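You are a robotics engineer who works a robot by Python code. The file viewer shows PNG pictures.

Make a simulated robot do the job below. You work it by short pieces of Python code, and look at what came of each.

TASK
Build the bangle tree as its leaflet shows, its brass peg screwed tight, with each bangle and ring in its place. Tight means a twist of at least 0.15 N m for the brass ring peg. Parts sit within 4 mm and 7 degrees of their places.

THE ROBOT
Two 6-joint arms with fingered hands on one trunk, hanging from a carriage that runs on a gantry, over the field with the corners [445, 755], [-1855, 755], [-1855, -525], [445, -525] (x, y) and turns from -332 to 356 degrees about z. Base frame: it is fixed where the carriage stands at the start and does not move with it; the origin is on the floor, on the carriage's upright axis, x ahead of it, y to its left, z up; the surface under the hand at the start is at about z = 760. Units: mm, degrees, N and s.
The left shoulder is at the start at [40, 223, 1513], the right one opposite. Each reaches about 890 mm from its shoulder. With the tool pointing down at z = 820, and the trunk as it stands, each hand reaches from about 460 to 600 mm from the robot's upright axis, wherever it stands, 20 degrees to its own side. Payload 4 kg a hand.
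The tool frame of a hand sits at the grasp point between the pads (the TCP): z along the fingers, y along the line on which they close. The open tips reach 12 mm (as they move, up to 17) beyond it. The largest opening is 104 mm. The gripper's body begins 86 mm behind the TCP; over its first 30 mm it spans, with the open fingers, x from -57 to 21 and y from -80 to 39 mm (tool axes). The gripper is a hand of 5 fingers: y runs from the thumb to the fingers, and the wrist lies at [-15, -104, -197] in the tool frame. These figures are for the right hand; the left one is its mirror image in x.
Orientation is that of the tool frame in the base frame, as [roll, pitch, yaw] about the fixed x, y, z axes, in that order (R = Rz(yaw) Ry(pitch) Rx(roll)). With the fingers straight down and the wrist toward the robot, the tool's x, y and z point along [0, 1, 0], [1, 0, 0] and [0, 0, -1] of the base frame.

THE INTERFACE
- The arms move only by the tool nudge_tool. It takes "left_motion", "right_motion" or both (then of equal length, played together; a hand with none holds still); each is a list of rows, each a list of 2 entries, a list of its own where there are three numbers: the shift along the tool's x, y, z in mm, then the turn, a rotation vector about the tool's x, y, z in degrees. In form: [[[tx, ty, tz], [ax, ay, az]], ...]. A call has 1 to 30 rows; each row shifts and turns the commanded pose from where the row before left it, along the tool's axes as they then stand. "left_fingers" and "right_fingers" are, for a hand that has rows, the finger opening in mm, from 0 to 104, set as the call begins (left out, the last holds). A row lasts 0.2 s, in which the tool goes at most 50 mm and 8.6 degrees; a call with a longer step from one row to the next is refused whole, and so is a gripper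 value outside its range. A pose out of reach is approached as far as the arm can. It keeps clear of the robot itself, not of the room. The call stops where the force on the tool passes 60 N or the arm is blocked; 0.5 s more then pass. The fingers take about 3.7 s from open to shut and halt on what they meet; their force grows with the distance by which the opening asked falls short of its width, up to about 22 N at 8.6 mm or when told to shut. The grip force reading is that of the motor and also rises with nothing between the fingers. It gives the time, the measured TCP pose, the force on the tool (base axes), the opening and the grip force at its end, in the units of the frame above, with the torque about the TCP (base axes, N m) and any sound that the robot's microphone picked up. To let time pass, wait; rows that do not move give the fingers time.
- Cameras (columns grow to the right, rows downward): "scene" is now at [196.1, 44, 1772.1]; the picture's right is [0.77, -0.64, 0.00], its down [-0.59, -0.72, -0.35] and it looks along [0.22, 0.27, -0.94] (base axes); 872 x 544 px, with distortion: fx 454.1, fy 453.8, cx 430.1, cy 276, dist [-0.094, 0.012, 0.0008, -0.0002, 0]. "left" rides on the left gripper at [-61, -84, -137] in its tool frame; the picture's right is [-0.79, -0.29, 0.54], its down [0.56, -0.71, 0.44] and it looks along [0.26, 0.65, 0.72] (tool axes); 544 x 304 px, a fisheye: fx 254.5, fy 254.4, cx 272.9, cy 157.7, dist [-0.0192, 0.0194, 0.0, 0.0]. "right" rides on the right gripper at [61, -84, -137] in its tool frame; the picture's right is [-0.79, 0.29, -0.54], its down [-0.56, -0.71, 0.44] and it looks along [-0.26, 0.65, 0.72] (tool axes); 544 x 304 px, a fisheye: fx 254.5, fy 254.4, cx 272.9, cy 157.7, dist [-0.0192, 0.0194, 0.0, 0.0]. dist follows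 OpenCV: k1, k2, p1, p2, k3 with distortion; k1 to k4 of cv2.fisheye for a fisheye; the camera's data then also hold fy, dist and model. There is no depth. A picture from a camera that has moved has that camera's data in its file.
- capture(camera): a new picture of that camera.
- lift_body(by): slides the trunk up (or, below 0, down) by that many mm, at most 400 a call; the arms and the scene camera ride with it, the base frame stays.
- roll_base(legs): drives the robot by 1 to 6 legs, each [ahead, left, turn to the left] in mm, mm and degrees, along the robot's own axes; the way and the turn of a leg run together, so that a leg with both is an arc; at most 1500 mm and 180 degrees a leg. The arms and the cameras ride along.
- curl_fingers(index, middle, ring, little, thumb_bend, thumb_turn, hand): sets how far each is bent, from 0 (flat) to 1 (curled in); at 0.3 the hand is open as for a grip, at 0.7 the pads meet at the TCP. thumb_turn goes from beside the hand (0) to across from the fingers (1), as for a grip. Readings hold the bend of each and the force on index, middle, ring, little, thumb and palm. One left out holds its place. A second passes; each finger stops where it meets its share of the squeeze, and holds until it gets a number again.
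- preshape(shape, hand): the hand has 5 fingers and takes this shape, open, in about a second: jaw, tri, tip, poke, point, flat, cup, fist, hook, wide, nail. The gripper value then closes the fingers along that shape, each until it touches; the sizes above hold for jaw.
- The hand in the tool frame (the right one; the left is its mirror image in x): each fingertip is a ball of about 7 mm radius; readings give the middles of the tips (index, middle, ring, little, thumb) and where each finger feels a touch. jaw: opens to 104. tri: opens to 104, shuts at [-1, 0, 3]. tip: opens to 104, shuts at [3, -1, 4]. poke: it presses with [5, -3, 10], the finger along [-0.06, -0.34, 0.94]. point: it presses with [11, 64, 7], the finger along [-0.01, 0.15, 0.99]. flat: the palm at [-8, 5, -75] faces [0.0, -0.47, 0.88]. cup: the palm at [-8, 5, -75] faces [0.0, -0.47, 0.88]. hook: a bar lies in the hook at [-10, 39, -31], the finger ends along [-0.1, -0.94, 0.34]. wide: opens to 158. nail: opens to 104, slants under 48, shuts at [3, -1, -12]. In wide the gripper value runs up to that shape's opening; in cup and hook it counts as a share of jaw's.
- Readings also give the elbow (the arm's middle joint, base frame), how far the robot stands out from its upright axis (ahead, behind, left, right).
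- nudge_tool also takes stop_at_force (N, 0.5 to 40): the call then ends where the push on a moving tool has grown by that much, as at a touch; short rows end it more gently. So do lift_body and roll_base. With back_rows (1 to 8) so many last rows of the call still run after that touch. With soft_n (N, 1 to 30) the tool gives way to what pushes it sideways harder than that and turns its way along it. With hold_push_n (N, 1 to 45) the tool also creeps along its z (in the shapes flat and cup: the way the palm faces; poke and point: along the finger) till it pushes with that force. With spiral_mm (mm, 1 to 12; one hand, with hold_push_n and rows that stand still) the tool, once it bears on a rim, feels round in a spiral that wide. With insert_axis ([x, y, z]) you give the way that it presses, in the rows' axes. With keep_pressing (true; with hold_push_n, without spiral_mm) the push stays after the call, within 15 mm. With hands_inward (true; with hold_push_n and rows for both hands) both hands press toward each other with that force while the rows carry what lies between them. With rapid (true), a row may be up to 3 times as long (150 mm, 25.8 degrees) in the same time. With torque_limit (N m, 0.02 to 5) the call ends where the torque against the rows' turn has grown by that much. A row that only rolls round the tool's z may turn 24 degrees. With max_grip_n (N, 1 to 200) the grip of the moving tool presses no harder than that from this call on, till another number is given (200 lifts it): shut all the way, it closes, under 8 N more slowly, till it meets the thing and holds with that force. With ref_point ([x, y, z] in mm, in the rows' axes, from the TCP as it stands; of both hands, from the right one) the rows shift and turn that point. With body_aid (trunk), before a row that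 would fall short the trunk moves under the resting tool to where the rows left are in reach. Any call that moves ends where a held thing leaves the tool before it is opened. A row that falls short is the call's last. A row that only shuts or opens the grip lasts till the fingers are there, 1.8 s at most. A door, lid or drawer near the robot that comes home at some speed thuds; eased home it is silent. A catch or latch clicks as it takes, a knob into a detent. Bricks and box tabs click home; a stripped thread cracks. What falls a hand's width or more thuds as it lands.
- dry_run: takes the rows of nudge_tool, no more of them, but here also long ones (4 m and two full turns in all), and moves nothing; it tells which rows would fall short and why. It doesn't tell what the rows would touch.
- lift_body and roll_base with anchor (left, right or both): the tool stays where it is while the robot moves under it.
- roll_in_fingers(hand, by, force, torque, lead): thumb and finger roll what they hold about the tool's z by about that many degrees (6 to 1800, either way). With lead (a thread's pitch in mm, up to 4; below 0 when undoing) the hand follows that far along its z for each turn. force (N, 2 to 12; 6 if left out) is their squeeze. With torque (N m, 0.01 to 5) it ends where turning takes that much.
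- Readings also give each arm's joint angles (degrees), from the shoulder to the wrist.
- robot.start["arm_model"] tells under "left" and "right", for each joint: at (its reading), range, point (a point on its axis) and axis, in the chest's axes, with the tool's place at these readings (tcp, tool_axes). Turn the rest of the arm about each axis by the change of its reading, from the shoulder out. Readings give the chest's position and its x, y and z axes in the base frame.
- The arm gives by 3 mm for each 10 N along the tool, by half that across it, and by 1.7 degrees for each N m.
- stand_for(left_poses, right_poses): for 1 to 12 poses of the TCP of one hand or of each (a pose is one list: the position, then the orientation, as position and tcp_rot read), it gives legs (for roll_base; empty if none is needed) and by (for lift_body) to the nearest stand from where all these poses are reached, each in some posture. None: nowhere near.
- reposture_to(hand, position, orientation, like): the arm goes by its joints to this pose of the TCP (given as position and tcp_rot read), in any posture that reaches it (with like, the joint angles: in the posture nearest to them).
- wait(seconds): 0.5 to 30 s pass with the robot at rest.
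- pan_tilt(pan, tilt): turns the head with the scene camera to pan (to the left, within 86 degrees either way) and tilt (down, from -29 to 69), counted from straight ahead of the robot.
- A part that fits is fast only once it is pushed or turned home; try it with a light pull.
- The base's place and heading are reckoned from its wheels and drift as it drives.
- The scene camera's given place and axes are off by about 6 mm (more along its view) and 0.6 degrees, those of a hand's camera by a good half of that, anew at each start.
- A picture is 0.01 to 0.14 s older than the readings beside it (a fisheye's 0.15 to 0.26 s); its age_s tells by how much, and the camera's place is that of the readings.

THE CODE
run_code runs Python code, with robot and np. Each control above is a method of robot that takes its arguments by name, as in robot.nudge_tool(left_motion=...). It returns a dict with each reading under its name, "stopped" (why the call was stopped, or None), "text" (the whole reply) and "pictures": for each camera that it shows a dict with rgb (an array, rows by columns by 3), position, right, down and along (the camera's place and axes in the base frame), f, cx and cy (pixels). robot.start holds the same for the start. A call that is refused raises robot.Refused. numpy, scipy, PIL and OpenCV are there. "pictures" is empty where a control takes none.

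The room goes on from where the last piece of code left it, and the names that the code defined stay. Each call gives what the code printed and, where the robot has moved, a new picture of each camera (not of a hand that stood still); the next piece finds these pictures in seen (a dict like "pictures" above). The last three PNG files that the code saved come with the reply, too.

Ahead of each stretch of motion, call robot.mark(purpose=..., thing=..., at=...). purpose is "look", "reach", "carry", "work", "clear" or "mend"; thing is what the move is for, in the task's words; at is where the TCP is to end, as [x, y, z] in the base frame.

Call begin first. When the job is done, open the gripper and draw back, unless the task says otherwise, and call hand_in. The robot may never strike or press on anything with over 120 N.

Request:
begin()

```text
The code runs in /workdir/runs/start0.
time_s: 0.0
left_position: [274.8, 409.3, 1021.6]
left_tcp_rot: [180.0, 0.1, 90.0]
left_ft_force: [-0.8, 0.1, -0.9]
left_moment: [0.02, 0.0, 0.02]
left_opening: 103.7
left_grasp_force: 0.0
left_shape: jaw
left_bend: [0.3, 0.3, 0.3, 0.3, 0.3, 0.98]
left_finger forces: [0.0, 0.1, 0.1, 0.0, 0.1, 0.0]
left_fingertips: [[-11.1, 58.4, 2.3], [10.4, 59.6, 4.3], [31.2, 59.3, -0.5], [54.2, 55.3, -18.4], [0.0, -59.3, 1.5]]
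left_joint angles: [-51.1, 50.8, 0.0, 122.0, 2.7, -33.2, 48.6]
left_elbow: [-109.0, 491.2, 1351.9]
right_position: [618.0, 83.9, 964.2]
right_tcp_rot: [-179.9, 0.0, 90.1]
right_ft_force: [-0.2, -0.3, 1.0]
right_moment: [0.0, -0.04, 0.0]
right_opening: 103.6
right_grasp_force: 0.1
right_shape: jaw
right_bend: [0.3, 0.3, 0.3, 0.3, 0.3, 0.98]
right_finger forces: [0.0, 0.0, 0.0, 0.0, 0.0, 0.0]
right_fingertips: [[10.9, 58.6, 3.5], [-9.6, 59.7, 3.9], [-31.2, 59.1, -0.1], [-54.5, 55.4, -18.0], [0.0, -58.8, 1.6]]
right_joint angles: [56.5, -22.4, 0.0, 2.3, 135.7, 31.0, -132.3]
right_elbow: [321.9, -91.5, 1362.3]
trunk travel left (down, up): [-686.0, 114.0]
robot x, y, heading: [0.0, 4.8, 0.1]
stands out: [694.0, 187.0, 570.0, 295.0]
chest position: [0.3, 0.6, 1513.8]
chest axes: [[1.0, 0.0, 0.0], [0.0, 1.0, 0.0], [0.0, 0.0, 1.0]]
head pan, tilt: [50.6, 69.5]
at 0 s; pictures: scene, right, left
```

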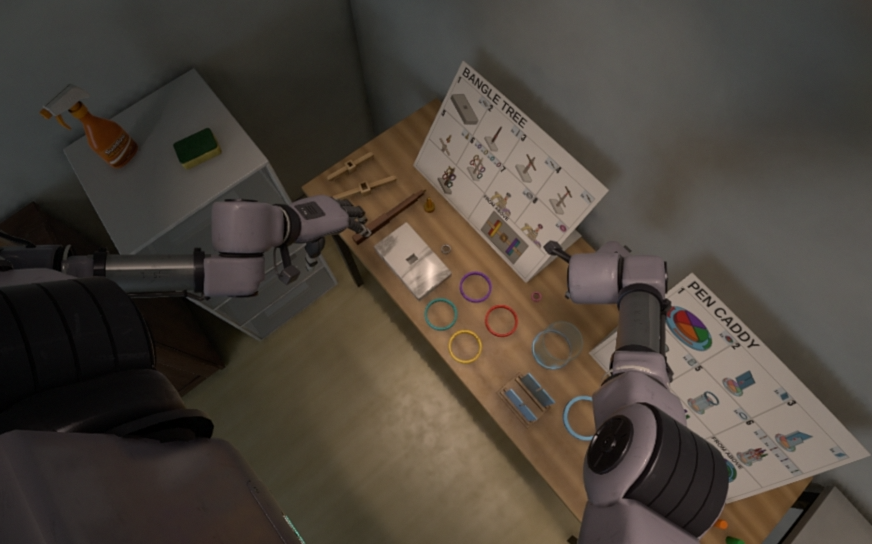

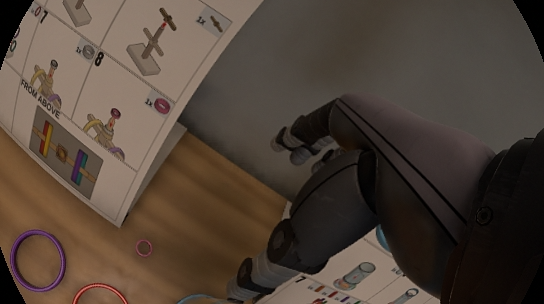

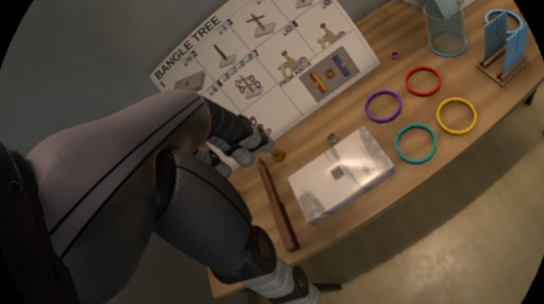

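```python
from PIL import Image
import cv2, json
S=robot.start
print(S.keys())
for k,v in S['pictures'].items():
    print(k,{a:(b if a!='rgb' else b.shape) for a,b in v.items()})
print(S['arm_model'])
def crop(p,box,s,name):
    im=Image.fromarray(p['rgb'] if isinstance(p,dict) else p).crop(box)
    im=im.resize((int(im.width*s),int(im.height*s)),Image.LANCZOS); im.save(name)
P=S['pictures']
crop(P['scene'],(400,50,620,290),5,'a.png')
crop(P['scene'],(290,130,600,400),4,'b.png')
crop(P['right'],(0,0,272,304),4,'c.png')
```

```text
dict_keys(['stopped', 'text', 'time_s', 'left_position', 'left_tcp_rot', 'left_ft_force', 'left_moment', 'left_opening', 'left_grasp_force', 'left_shape', 'left_bend', 'left_finger forces', 'left_fingertips', 'left_joint angles', 'left_elbow', 'right_position', 'right_tcp_rot', 'right_ft_force', 'right_moment', 'right_opening', 'right_grasp_force', 'right_shape', 'right_bend', 'right_finger forces', 'right_fingertips', 'right_joint angles', 'right_elbow', 'trunk travel left (down, up)', 'robot x, y, heading', 'stands out', 'chest position', 'chest axes', 'head pan, tilt', 'pictures', 'arm_model'])
scene {'position': array([ 196.1,   44. , 1772.1]), 'right': array([ 0.7724, -0.6351,  0.    ]), 'down': array([-0.595 , -0.7236, -0.3498]), 'along': array([ 0.2222,  0.2702, -0.9368]), 'f': 454.1, 'cx': 430.1, 'cy': 276.0, 'fy': 453.8, 'dist': array([-0.094 ,  0.012 ,  0.0008, -0.0002,  0.    ]), 'model': 'radial', 'age_s': 0.091, 'rgb': (544, 872, 3)}
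right {'position': array([ 532.9,  145.4, 1101.9]), 'right': array([ 0.2888, -0.7878,  0.5441]), 'down': array([-0.7075, -0.5585, -0.4332]), 'along': array([ 0.6451, -0.2598, -0.7186]), 'f': 254.5, 'cx': 272.9, 'cy': 157.7, 'fy': 254.4, 'dist': array([-0.0192,  0.0194,  0.    ,  0.    ]), 'model': 'fisheye', 'age_s': 0.167, 'rgb': (304, 544, 3)}
left {'position': array([ 187.8,  347.6, 1159. ]), 'right': array([-0.2876, -0.7887, -0.5434]), 'down': array([-0.7066,  0.5577, -0.4354]), 'along': array([ 0.6465,  0.2588, -0.7177]), 'f': 254.5, 'cx': 272.9, 'cy': 157.7, 'fy': 254.4, 'dist': array([-0.0192,  0.0194,  0.    ,  0.    ]), 'model': 'fisheye', 'age_s': 0.172, 'rgb': (304, 544, 3)}
{'left': {'at': [-51.13, 50.83, 0.0, 121.99, 2.66, -33.19, 48.58], 'range': [[-66.0, 170.0], [-23.0, 147.0], [0.0, 0.0], [2.0, 144.0], [-164.0, 164.0], [-115.0, 115.0], [-172.0, 172.0]], 'point': [[40.0, 152.3, 0.0], [40.0, 223.0, 0.0], [-10.8, 303.0, -40.9], [-110.2, 489.8, -160.0], [-34.4, 469.1, -227.1], [169.6, 424.2, -293.5], [202.7, 424.2, -337.4]], 'axis': [[0.0, -1.0, 0.0], [0.6276, 0.0, -0.7785], [0.0, 0.0, 0.0], [-0.6036, -0.6316, -0.4866], [-0.7928, 0.4107, 0.4504], [-0.599, -0.6615, -0.4512], [-0.6018, 0.0002, 0.7986]], 'slides': [False, False, False, False, False, False, False], 'tcp': [274.0, 409.2, -490.7], 'tool_axes': [[0.0002, 1.0, -0.0001], [1.0, -0.0002, 0.0], [0.0, -0.0001, -1.0]]}, 'right': {'at': [56.47, -22.38, 0.0, 2.29, 135.72, 31.03, -132.28], 'range': [[-66.0, 170.0], [-23.0, 147.0], [0.0, 0.0], [2.0, 144.0], [-164.0, 164.0], [-115.0, 115.0], [-172.0, 172.0]], 'point': [[40.0, -152.4, 0.0], [40.0, -223.0, 0.0], [119.6, -183.7, -52.7], [322.0, -91.9, -150.5], [384.5, -53.9, -223.5], [513.9, 68.1, -351.5], [547.0, 68.1, -395.5]], 'axis': [[0.0, -1.0, 0.0], [-0.5524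, 0.0, -0.8336], [0.0, 0.0, 0.0], [0.3174, -0.9247, -0.2103], [0.7923, 0.3805, -0.477], [-0.5911, 0.6727, -0.4452], [0.6008, -0.0011, -0.7994]], 'slides': [False, False, False, False, False, False, False], 'tcp': [618.1, 82.9, -548.9], 'tool_axes': [[0.0005, 1.0, -0.001], [1.0, -0.0005, -0.0013], [-0.0013, -0.001, -1.0]]}}
at 0 s; pictures: a.png, b.png, c.png
```

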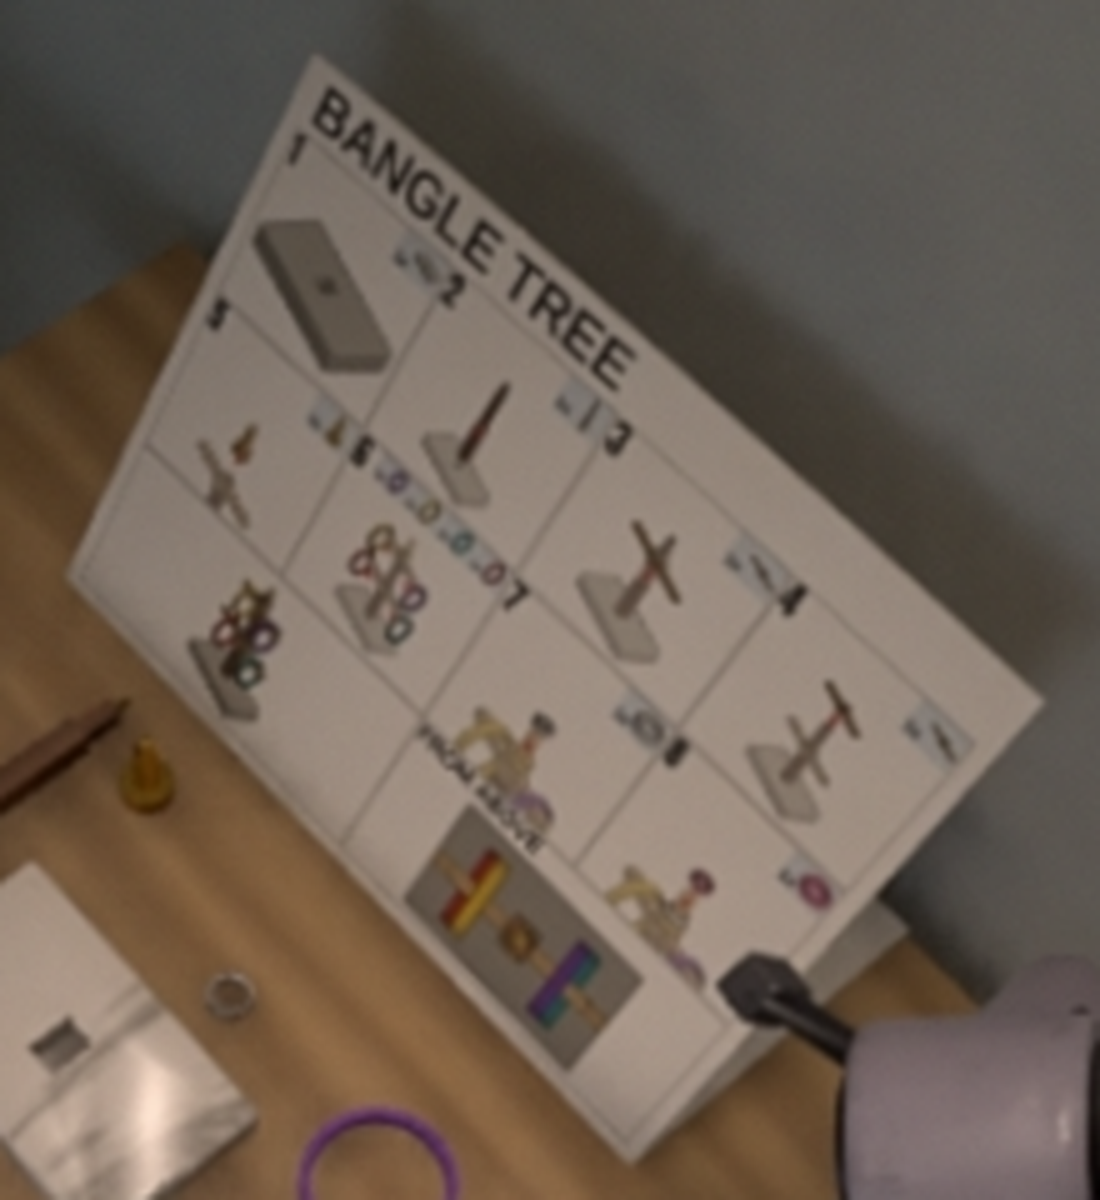

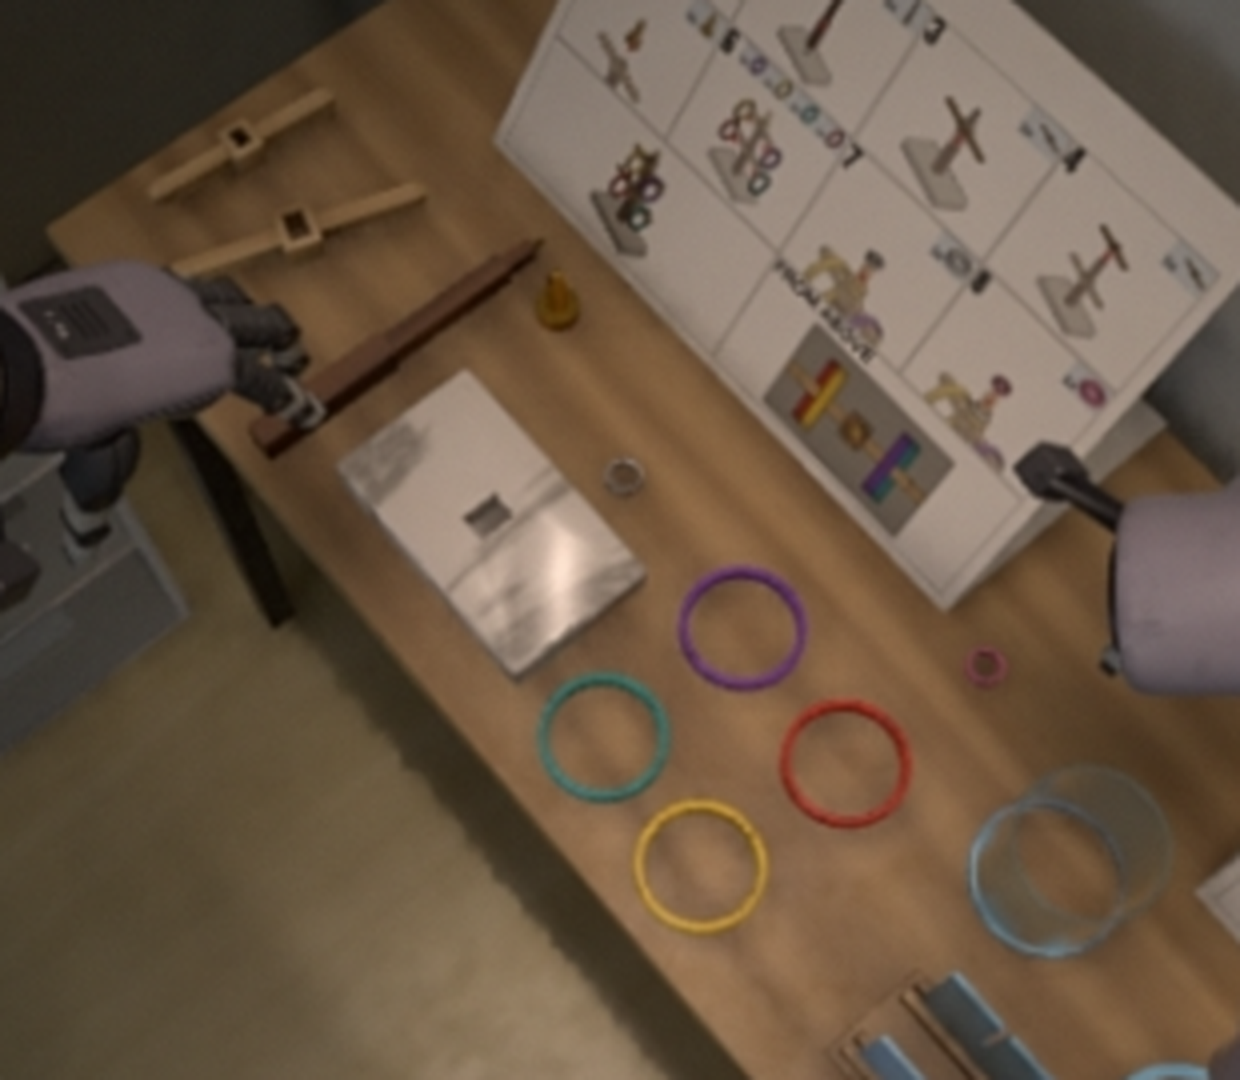

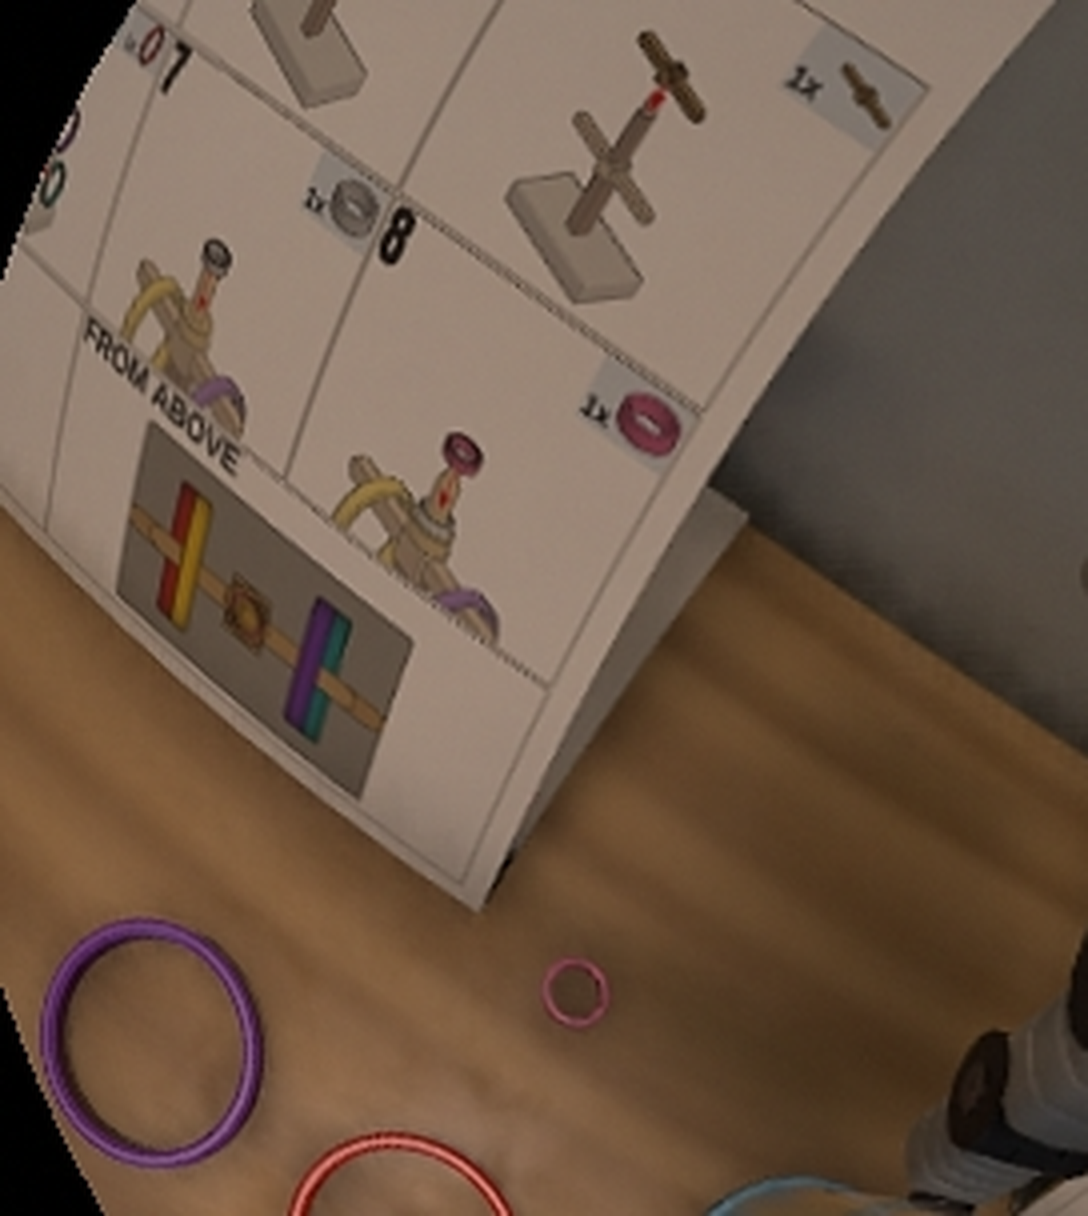

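```python
from scipy.spatial.transform import Rotation as Rot
from PIL import ImageDraw
def camR(p): return np.array([p['right'],p['down'],p['along']])
def proj(p,X):
    X=np.atleast_2d(np.array(X,float)); c=(X-p['position'])@camR(p).T
    d=p['dist']
    if p['model']=='fisheye':
        r=np.hypot(c[:,0],c[:,1]); th=np.arctan2(r,c[:,2])
        td=th*(1+d[0]*th**2+d[1]*th**4+d[2]*th**6+d[3]*th**8)
        s=td/np.maximum(r,1e-9); x=c[:,0]*s; y=c[:,1]*s
    else:
        a=c[:,0]/c[:,2]; b=c[:,1]/c[:,2]; r2=a*a+b*b
        k=1+d[0]*r2+d[1]*r2**2+d[4]*r2**3
        x=a*k+2*d[2]*a*b+d[3]*(r2+2*a*a); y=b*k+d[2]*(r2+2*b*b)+2*d[3]*a*b
    return np.stack([p['f']*x+p['cx'],p['fy']*y+p['cy']],1)
def ray(p,uv):
    uv=np.array(uv,float).reshape(-1,1,2)
    K=np.array([[p['f'],0,p['cx']],[0,p['fy'],p['cy']],[0,0,1]])
    if p['model']=='fisheye':
        x=(uv[:,0,0]-p['cx'])/p['f']; y=(uv[:,0,1]-p['cy'])/p['fy']; td=np.hypot(x,y); th=td.copy(); d=p['dist']
        for i in range(20): th=td/(1+d[0]*th**2+d[1]*th**4)
        s=np.sin(th)/np.maximum(td,1e-9); c=np.stack([x*s,y*s,np.cos(th)],1)
    else:
        n=cv2.undistortPointsIter(uv,K,np.array(p['dist']),None,None,(3,50,1e-9))[:,0]
        c=np.c_[n,np.ones(len(n))]; c/=np.linalg.norm(c,axis=1)[:,None]
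    return c@camR(p)
def onz(p,uv,z):
    r=ray(p,uv); t=(z-p['position'][2])/r[:,2]
    return p['position']+r*t[:,None]
def tri(obs):
    A=np.zeros((3,3));b=np.zeros(3);L=[]
    for p,uv in obs:
        r=ray(p,uv)[0]; M=np.eye(3)-np.outer(r,r); A+=M; b+=M@p['position']; L.append((M,p['position']))
    X=np.linalg.solve(A,b)
    return X,[round(float(np.linalg.norm(M@(X-o))),1) for M,o in L]
def avg(cam,n=8):
    ims=[]
    for i in range(n):
        r=robot.capture(camera=cam); p=r['pictures'][cam]; ims.append(p['rgb'].astype(np.float32))
    p=dict(p); p['f32']=np.mean(ims,0); p['rgb']=np.clip(p['f32']+.5,0,255).astype(np.uint8); return p
def plane(p,O,U,V,w,h,s,gain=1.0):
    a,b=np.meshgrid(np.arange(int(w*s))/s,np.arange(int(h*s))/s)
    X=np.array(O,float)+a.reshape(-1,1)*np.array(U,float)+b.reshape(-1,1)*np.array(V,float)
    uv=proj(p,X).astype(np.float32).reshape(*a.shape,2)
    src=p.get('f32',p['rgb'].astype(np.float32))
    return np.clip(cv2.remap(src,uv[...,0],uv[...,1],cv2.INTER_CUBIC)*gain,0,255).astype(np.uint8)
def top(p,x0,x1,y0,y1,z,s,name,gain=1.4,step=20):
    im=Image.fromarray(plane(p,[x1,y1,z],[0,-1,0],[-1,0,0],y1-y0,x1-x0,s,gain)); d=ImageDraw.Draw(im)
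    for x in range(int(np.ceil(x0/step))*step,int(x1)+1,step):
        d.text((0,(x1-x)*s-5),str(x),fill=(0,255,255))
        for y in range(int(np.ceil(y0/step))*step,int(y1)+1,step):
            u,v=(y1-y)*s,(x1-x)*s; d.line((u-2,v,u+2,v),fill=(0,255,255)); d.line((u,v-2,u,v+2),fill=(0,255,255))
    for y in range(int(np.ceil(y0/step))*step,int(y1)+1,step): d.text(((y1-y)*s-8,0),str(y),fill=(0,255,255))
    im.save(name)
s0=avg('scene',12); l0=avg('left',12); r0=avg('right',12)
top(s0,280,720,60,740,760,2,'a.png',step=40)
top(l0,280,720,60,740,760,2,'b.png',step=40)
crop(l0,(140,0,420,260),4.5,'c.png')
```

```text
at 0 s; pictures: a.png, b.png, c.png
```

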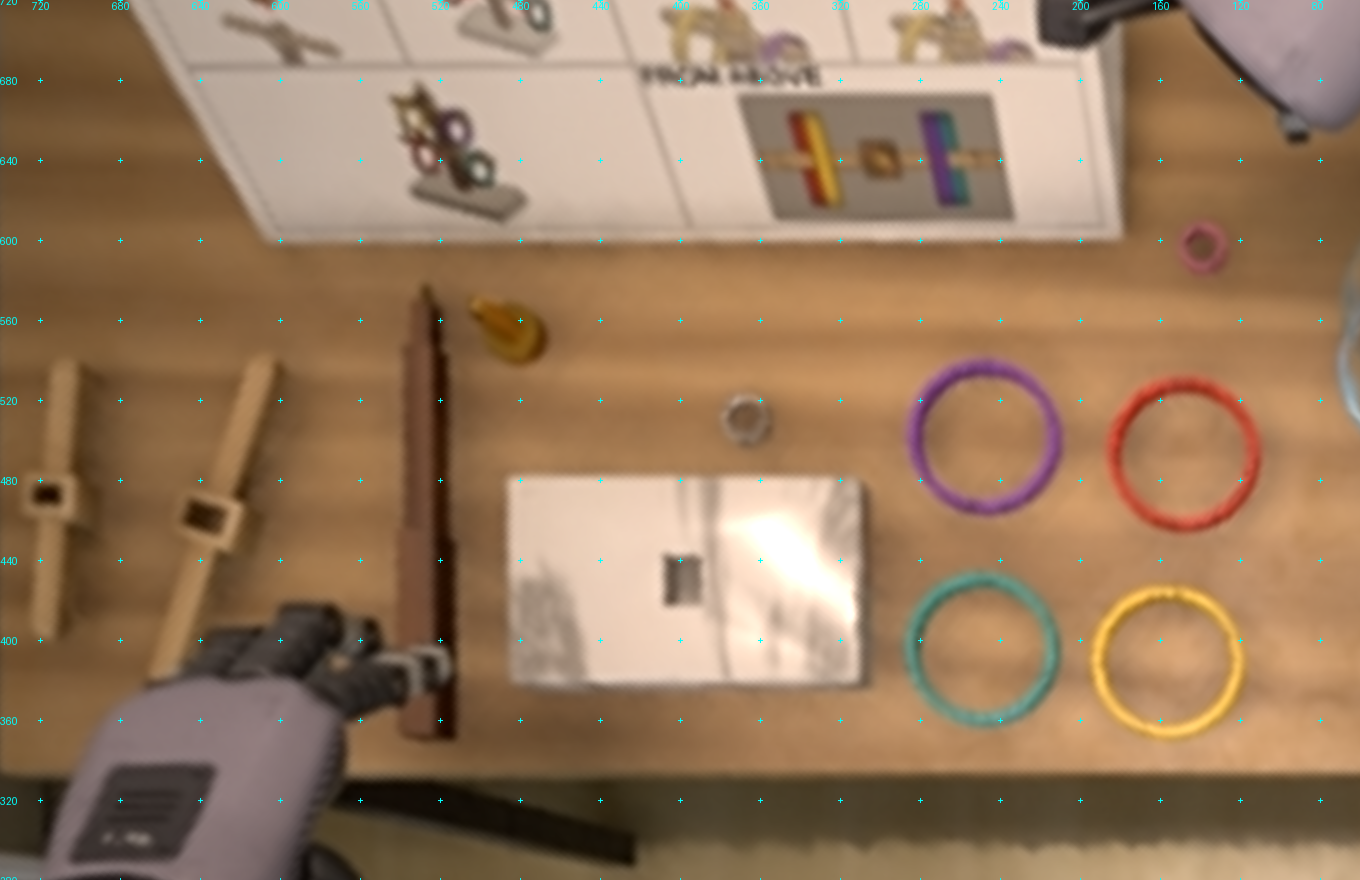

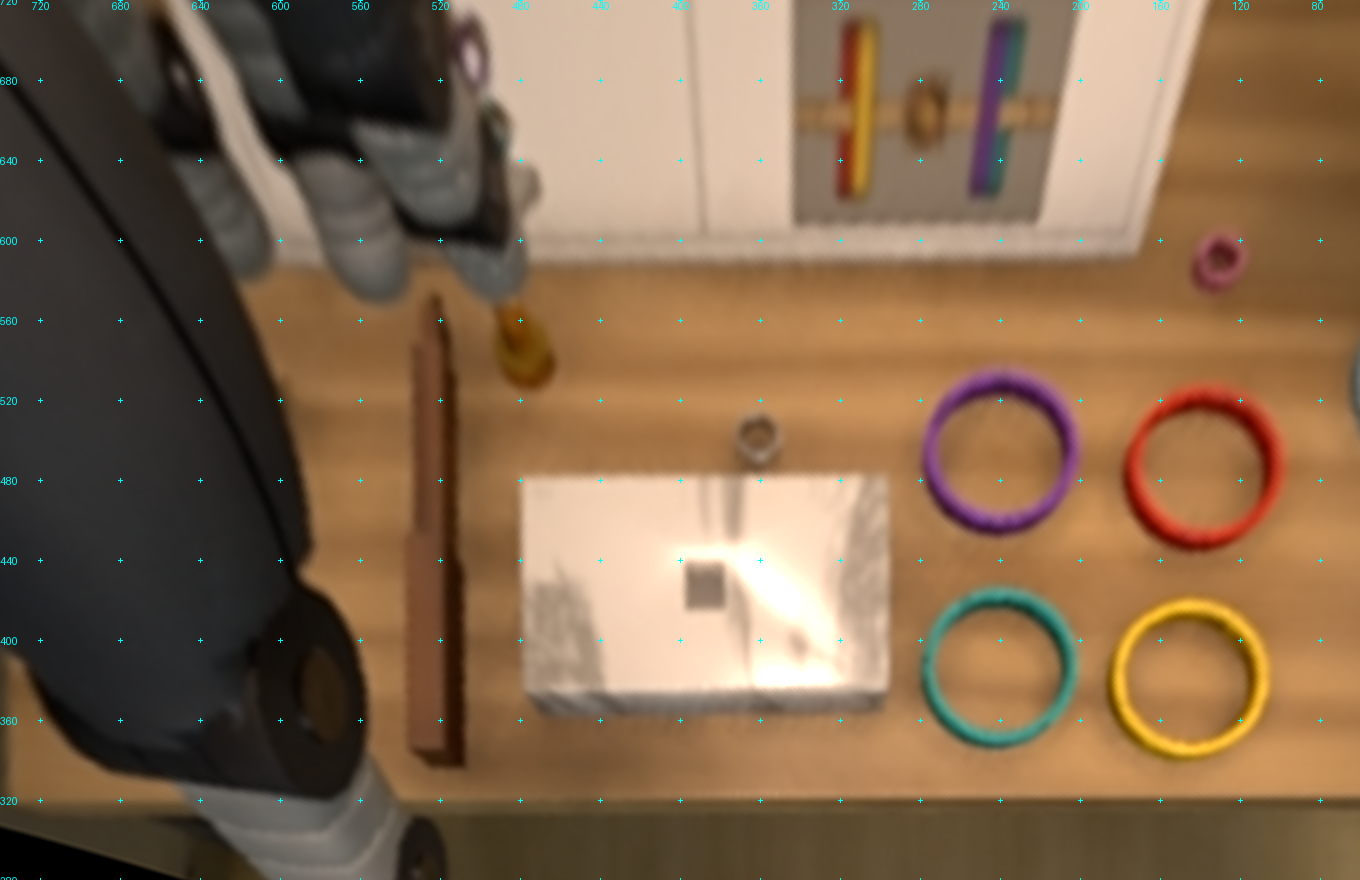

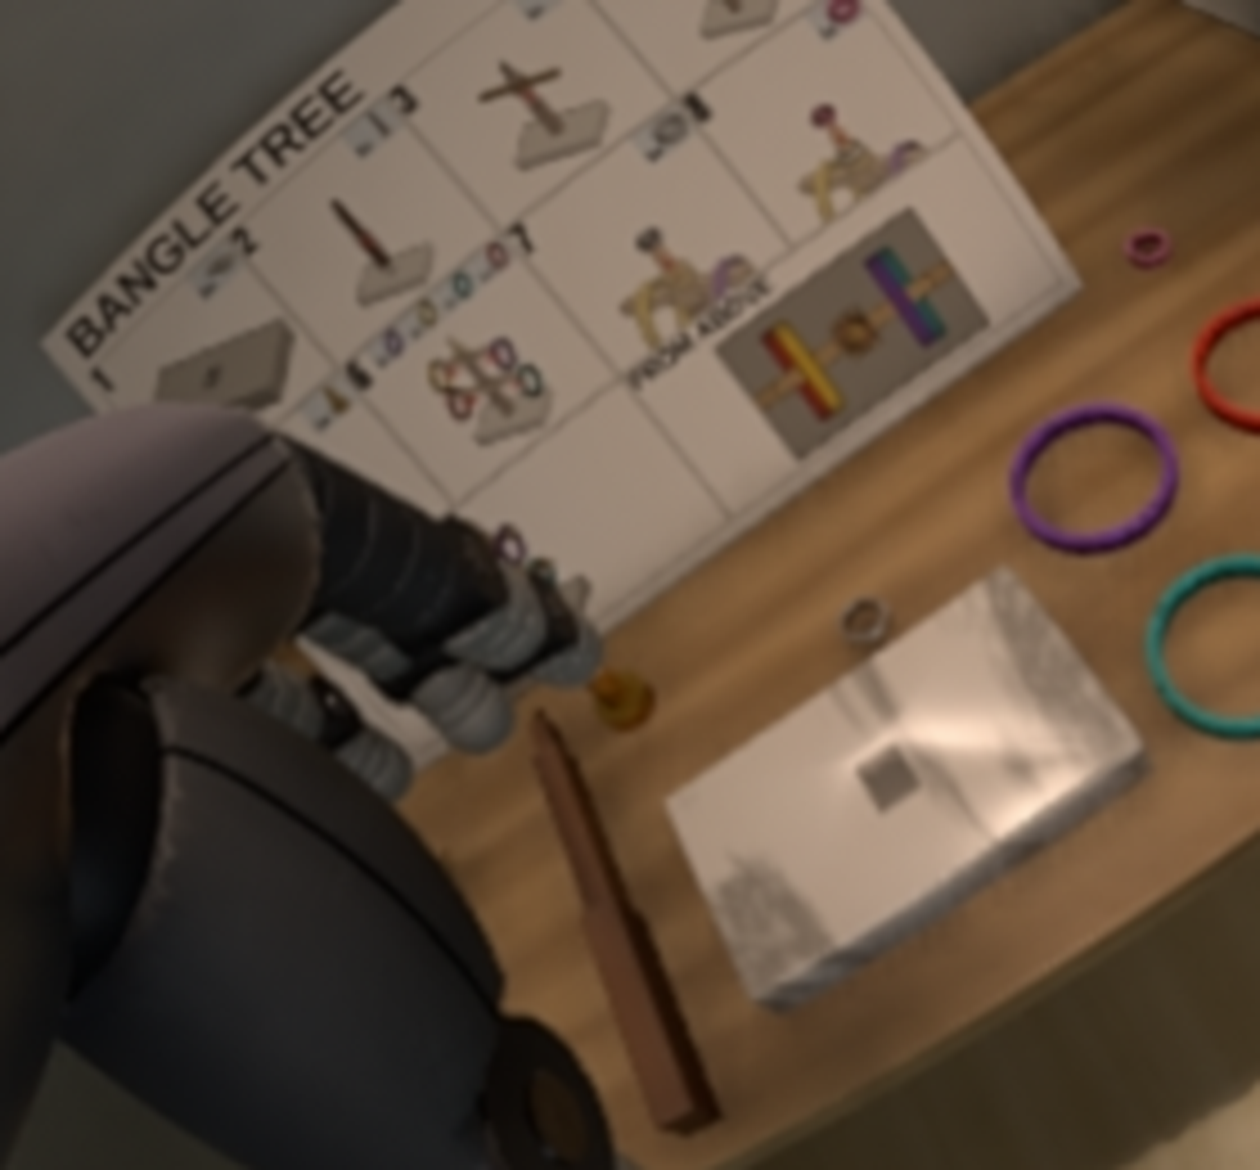

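```python
print(tri([(s0,(463.3,60.6)),(l0,(149,76))]))
print(tri([(s0,(526,282.5)),(l0,(380,63)),(r0,(119.5,227.5))]))
print(onz(s0,[(526,282.5),(413.5,165)],760),onz(l0,(380,63),760),onz(r0,(119.5,227.5),760))
print(onz(r0,(143.5,248),763))
# leaflet plane in scene camera's own frame
bl,br=onz(s0,[(413.3,164.5),(526,282.5)],760)
for z in (1000,1020,1040,1060): print(z,onz(s0,[(463.3,60.6),(608.4,189.6)],z))
top(r0,400,800,0,500,760,2,'b.png',step=40)
```

```text
(array([ 753.35860568,  607.75513248, 1021.46880751]), [1.3, 1.3])
(array([591.88817329, 176.43818797, 767.03830201]), [6.6, 4.4, 3.3])
[[601.76172948 178.44524737 760.        ]
 [600.92984836 605.1739606  760.        ]] [[593.70747775 172.01897053 760.        ]] [[590.09835853 178.63068347 760.        ]]
[[584.15651856 138.3170395  763.        ]]
1000 [[ 769.18912425  622.23850371 1000.        ]
 [ 770.83836441  183.13517757 1000.        ]]
1020 [[ 754.34417867  607.26017179 1020.        ]
 [ 755.95069793  179.53110614 1020.        ]]
1040 [[ 739.49923308  592.28183987 1040.        ]
 [ 741.06303145  175.92703471 1040.        ]]
1060 [[ 724.6542875   577.30350795 1060.        ]
 [ 726.17536498  172.32296328 1060.        ]]
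at 0 s; pictures: b.png
```

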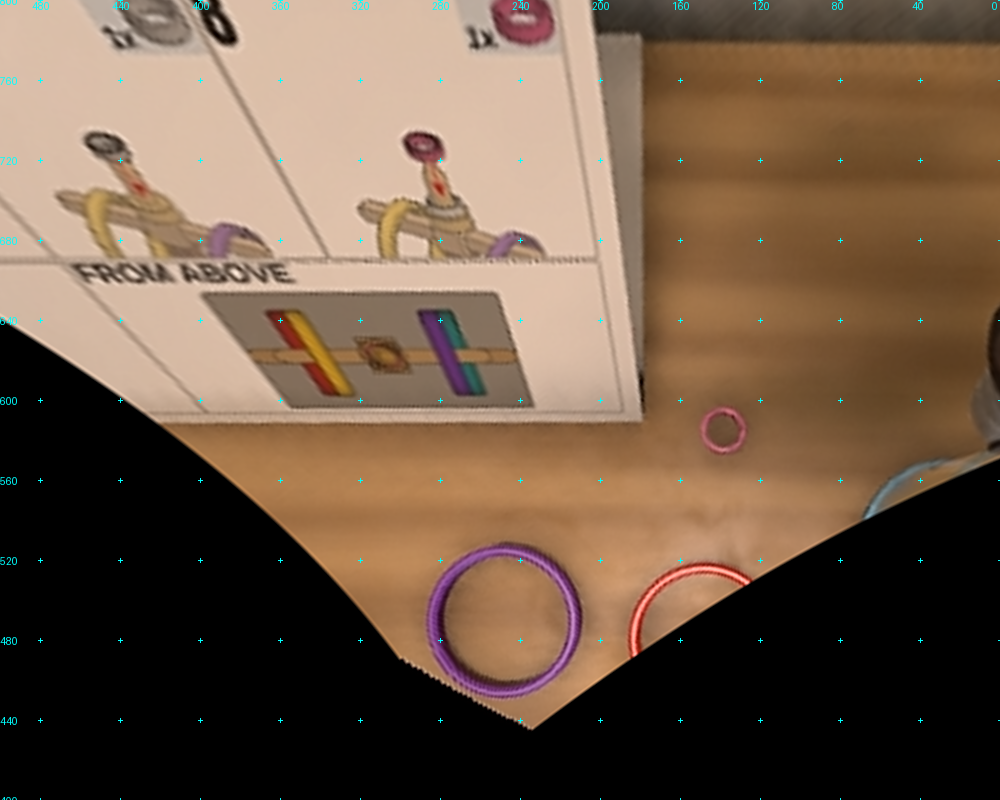

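```python
def leaf(p,dx,dy,name,s=3,gain=1.5):
    O=np.array([754+dx,606+dy,1021.]);V=np.array([601-754,0,760-1021.]);L=np.linalg.norm(V)
    Image.fromarray(plane(p,O,[0,-1,0],V/L,430,L,s,gain)).save(name)
leaf(s0,0,0,'a.png');leaf(l0,-8,-6,'b.png');leaf(r0,-11,0,'c.png')
```

```text
at 0 s; pictures: a.png, b.png, c.png
```

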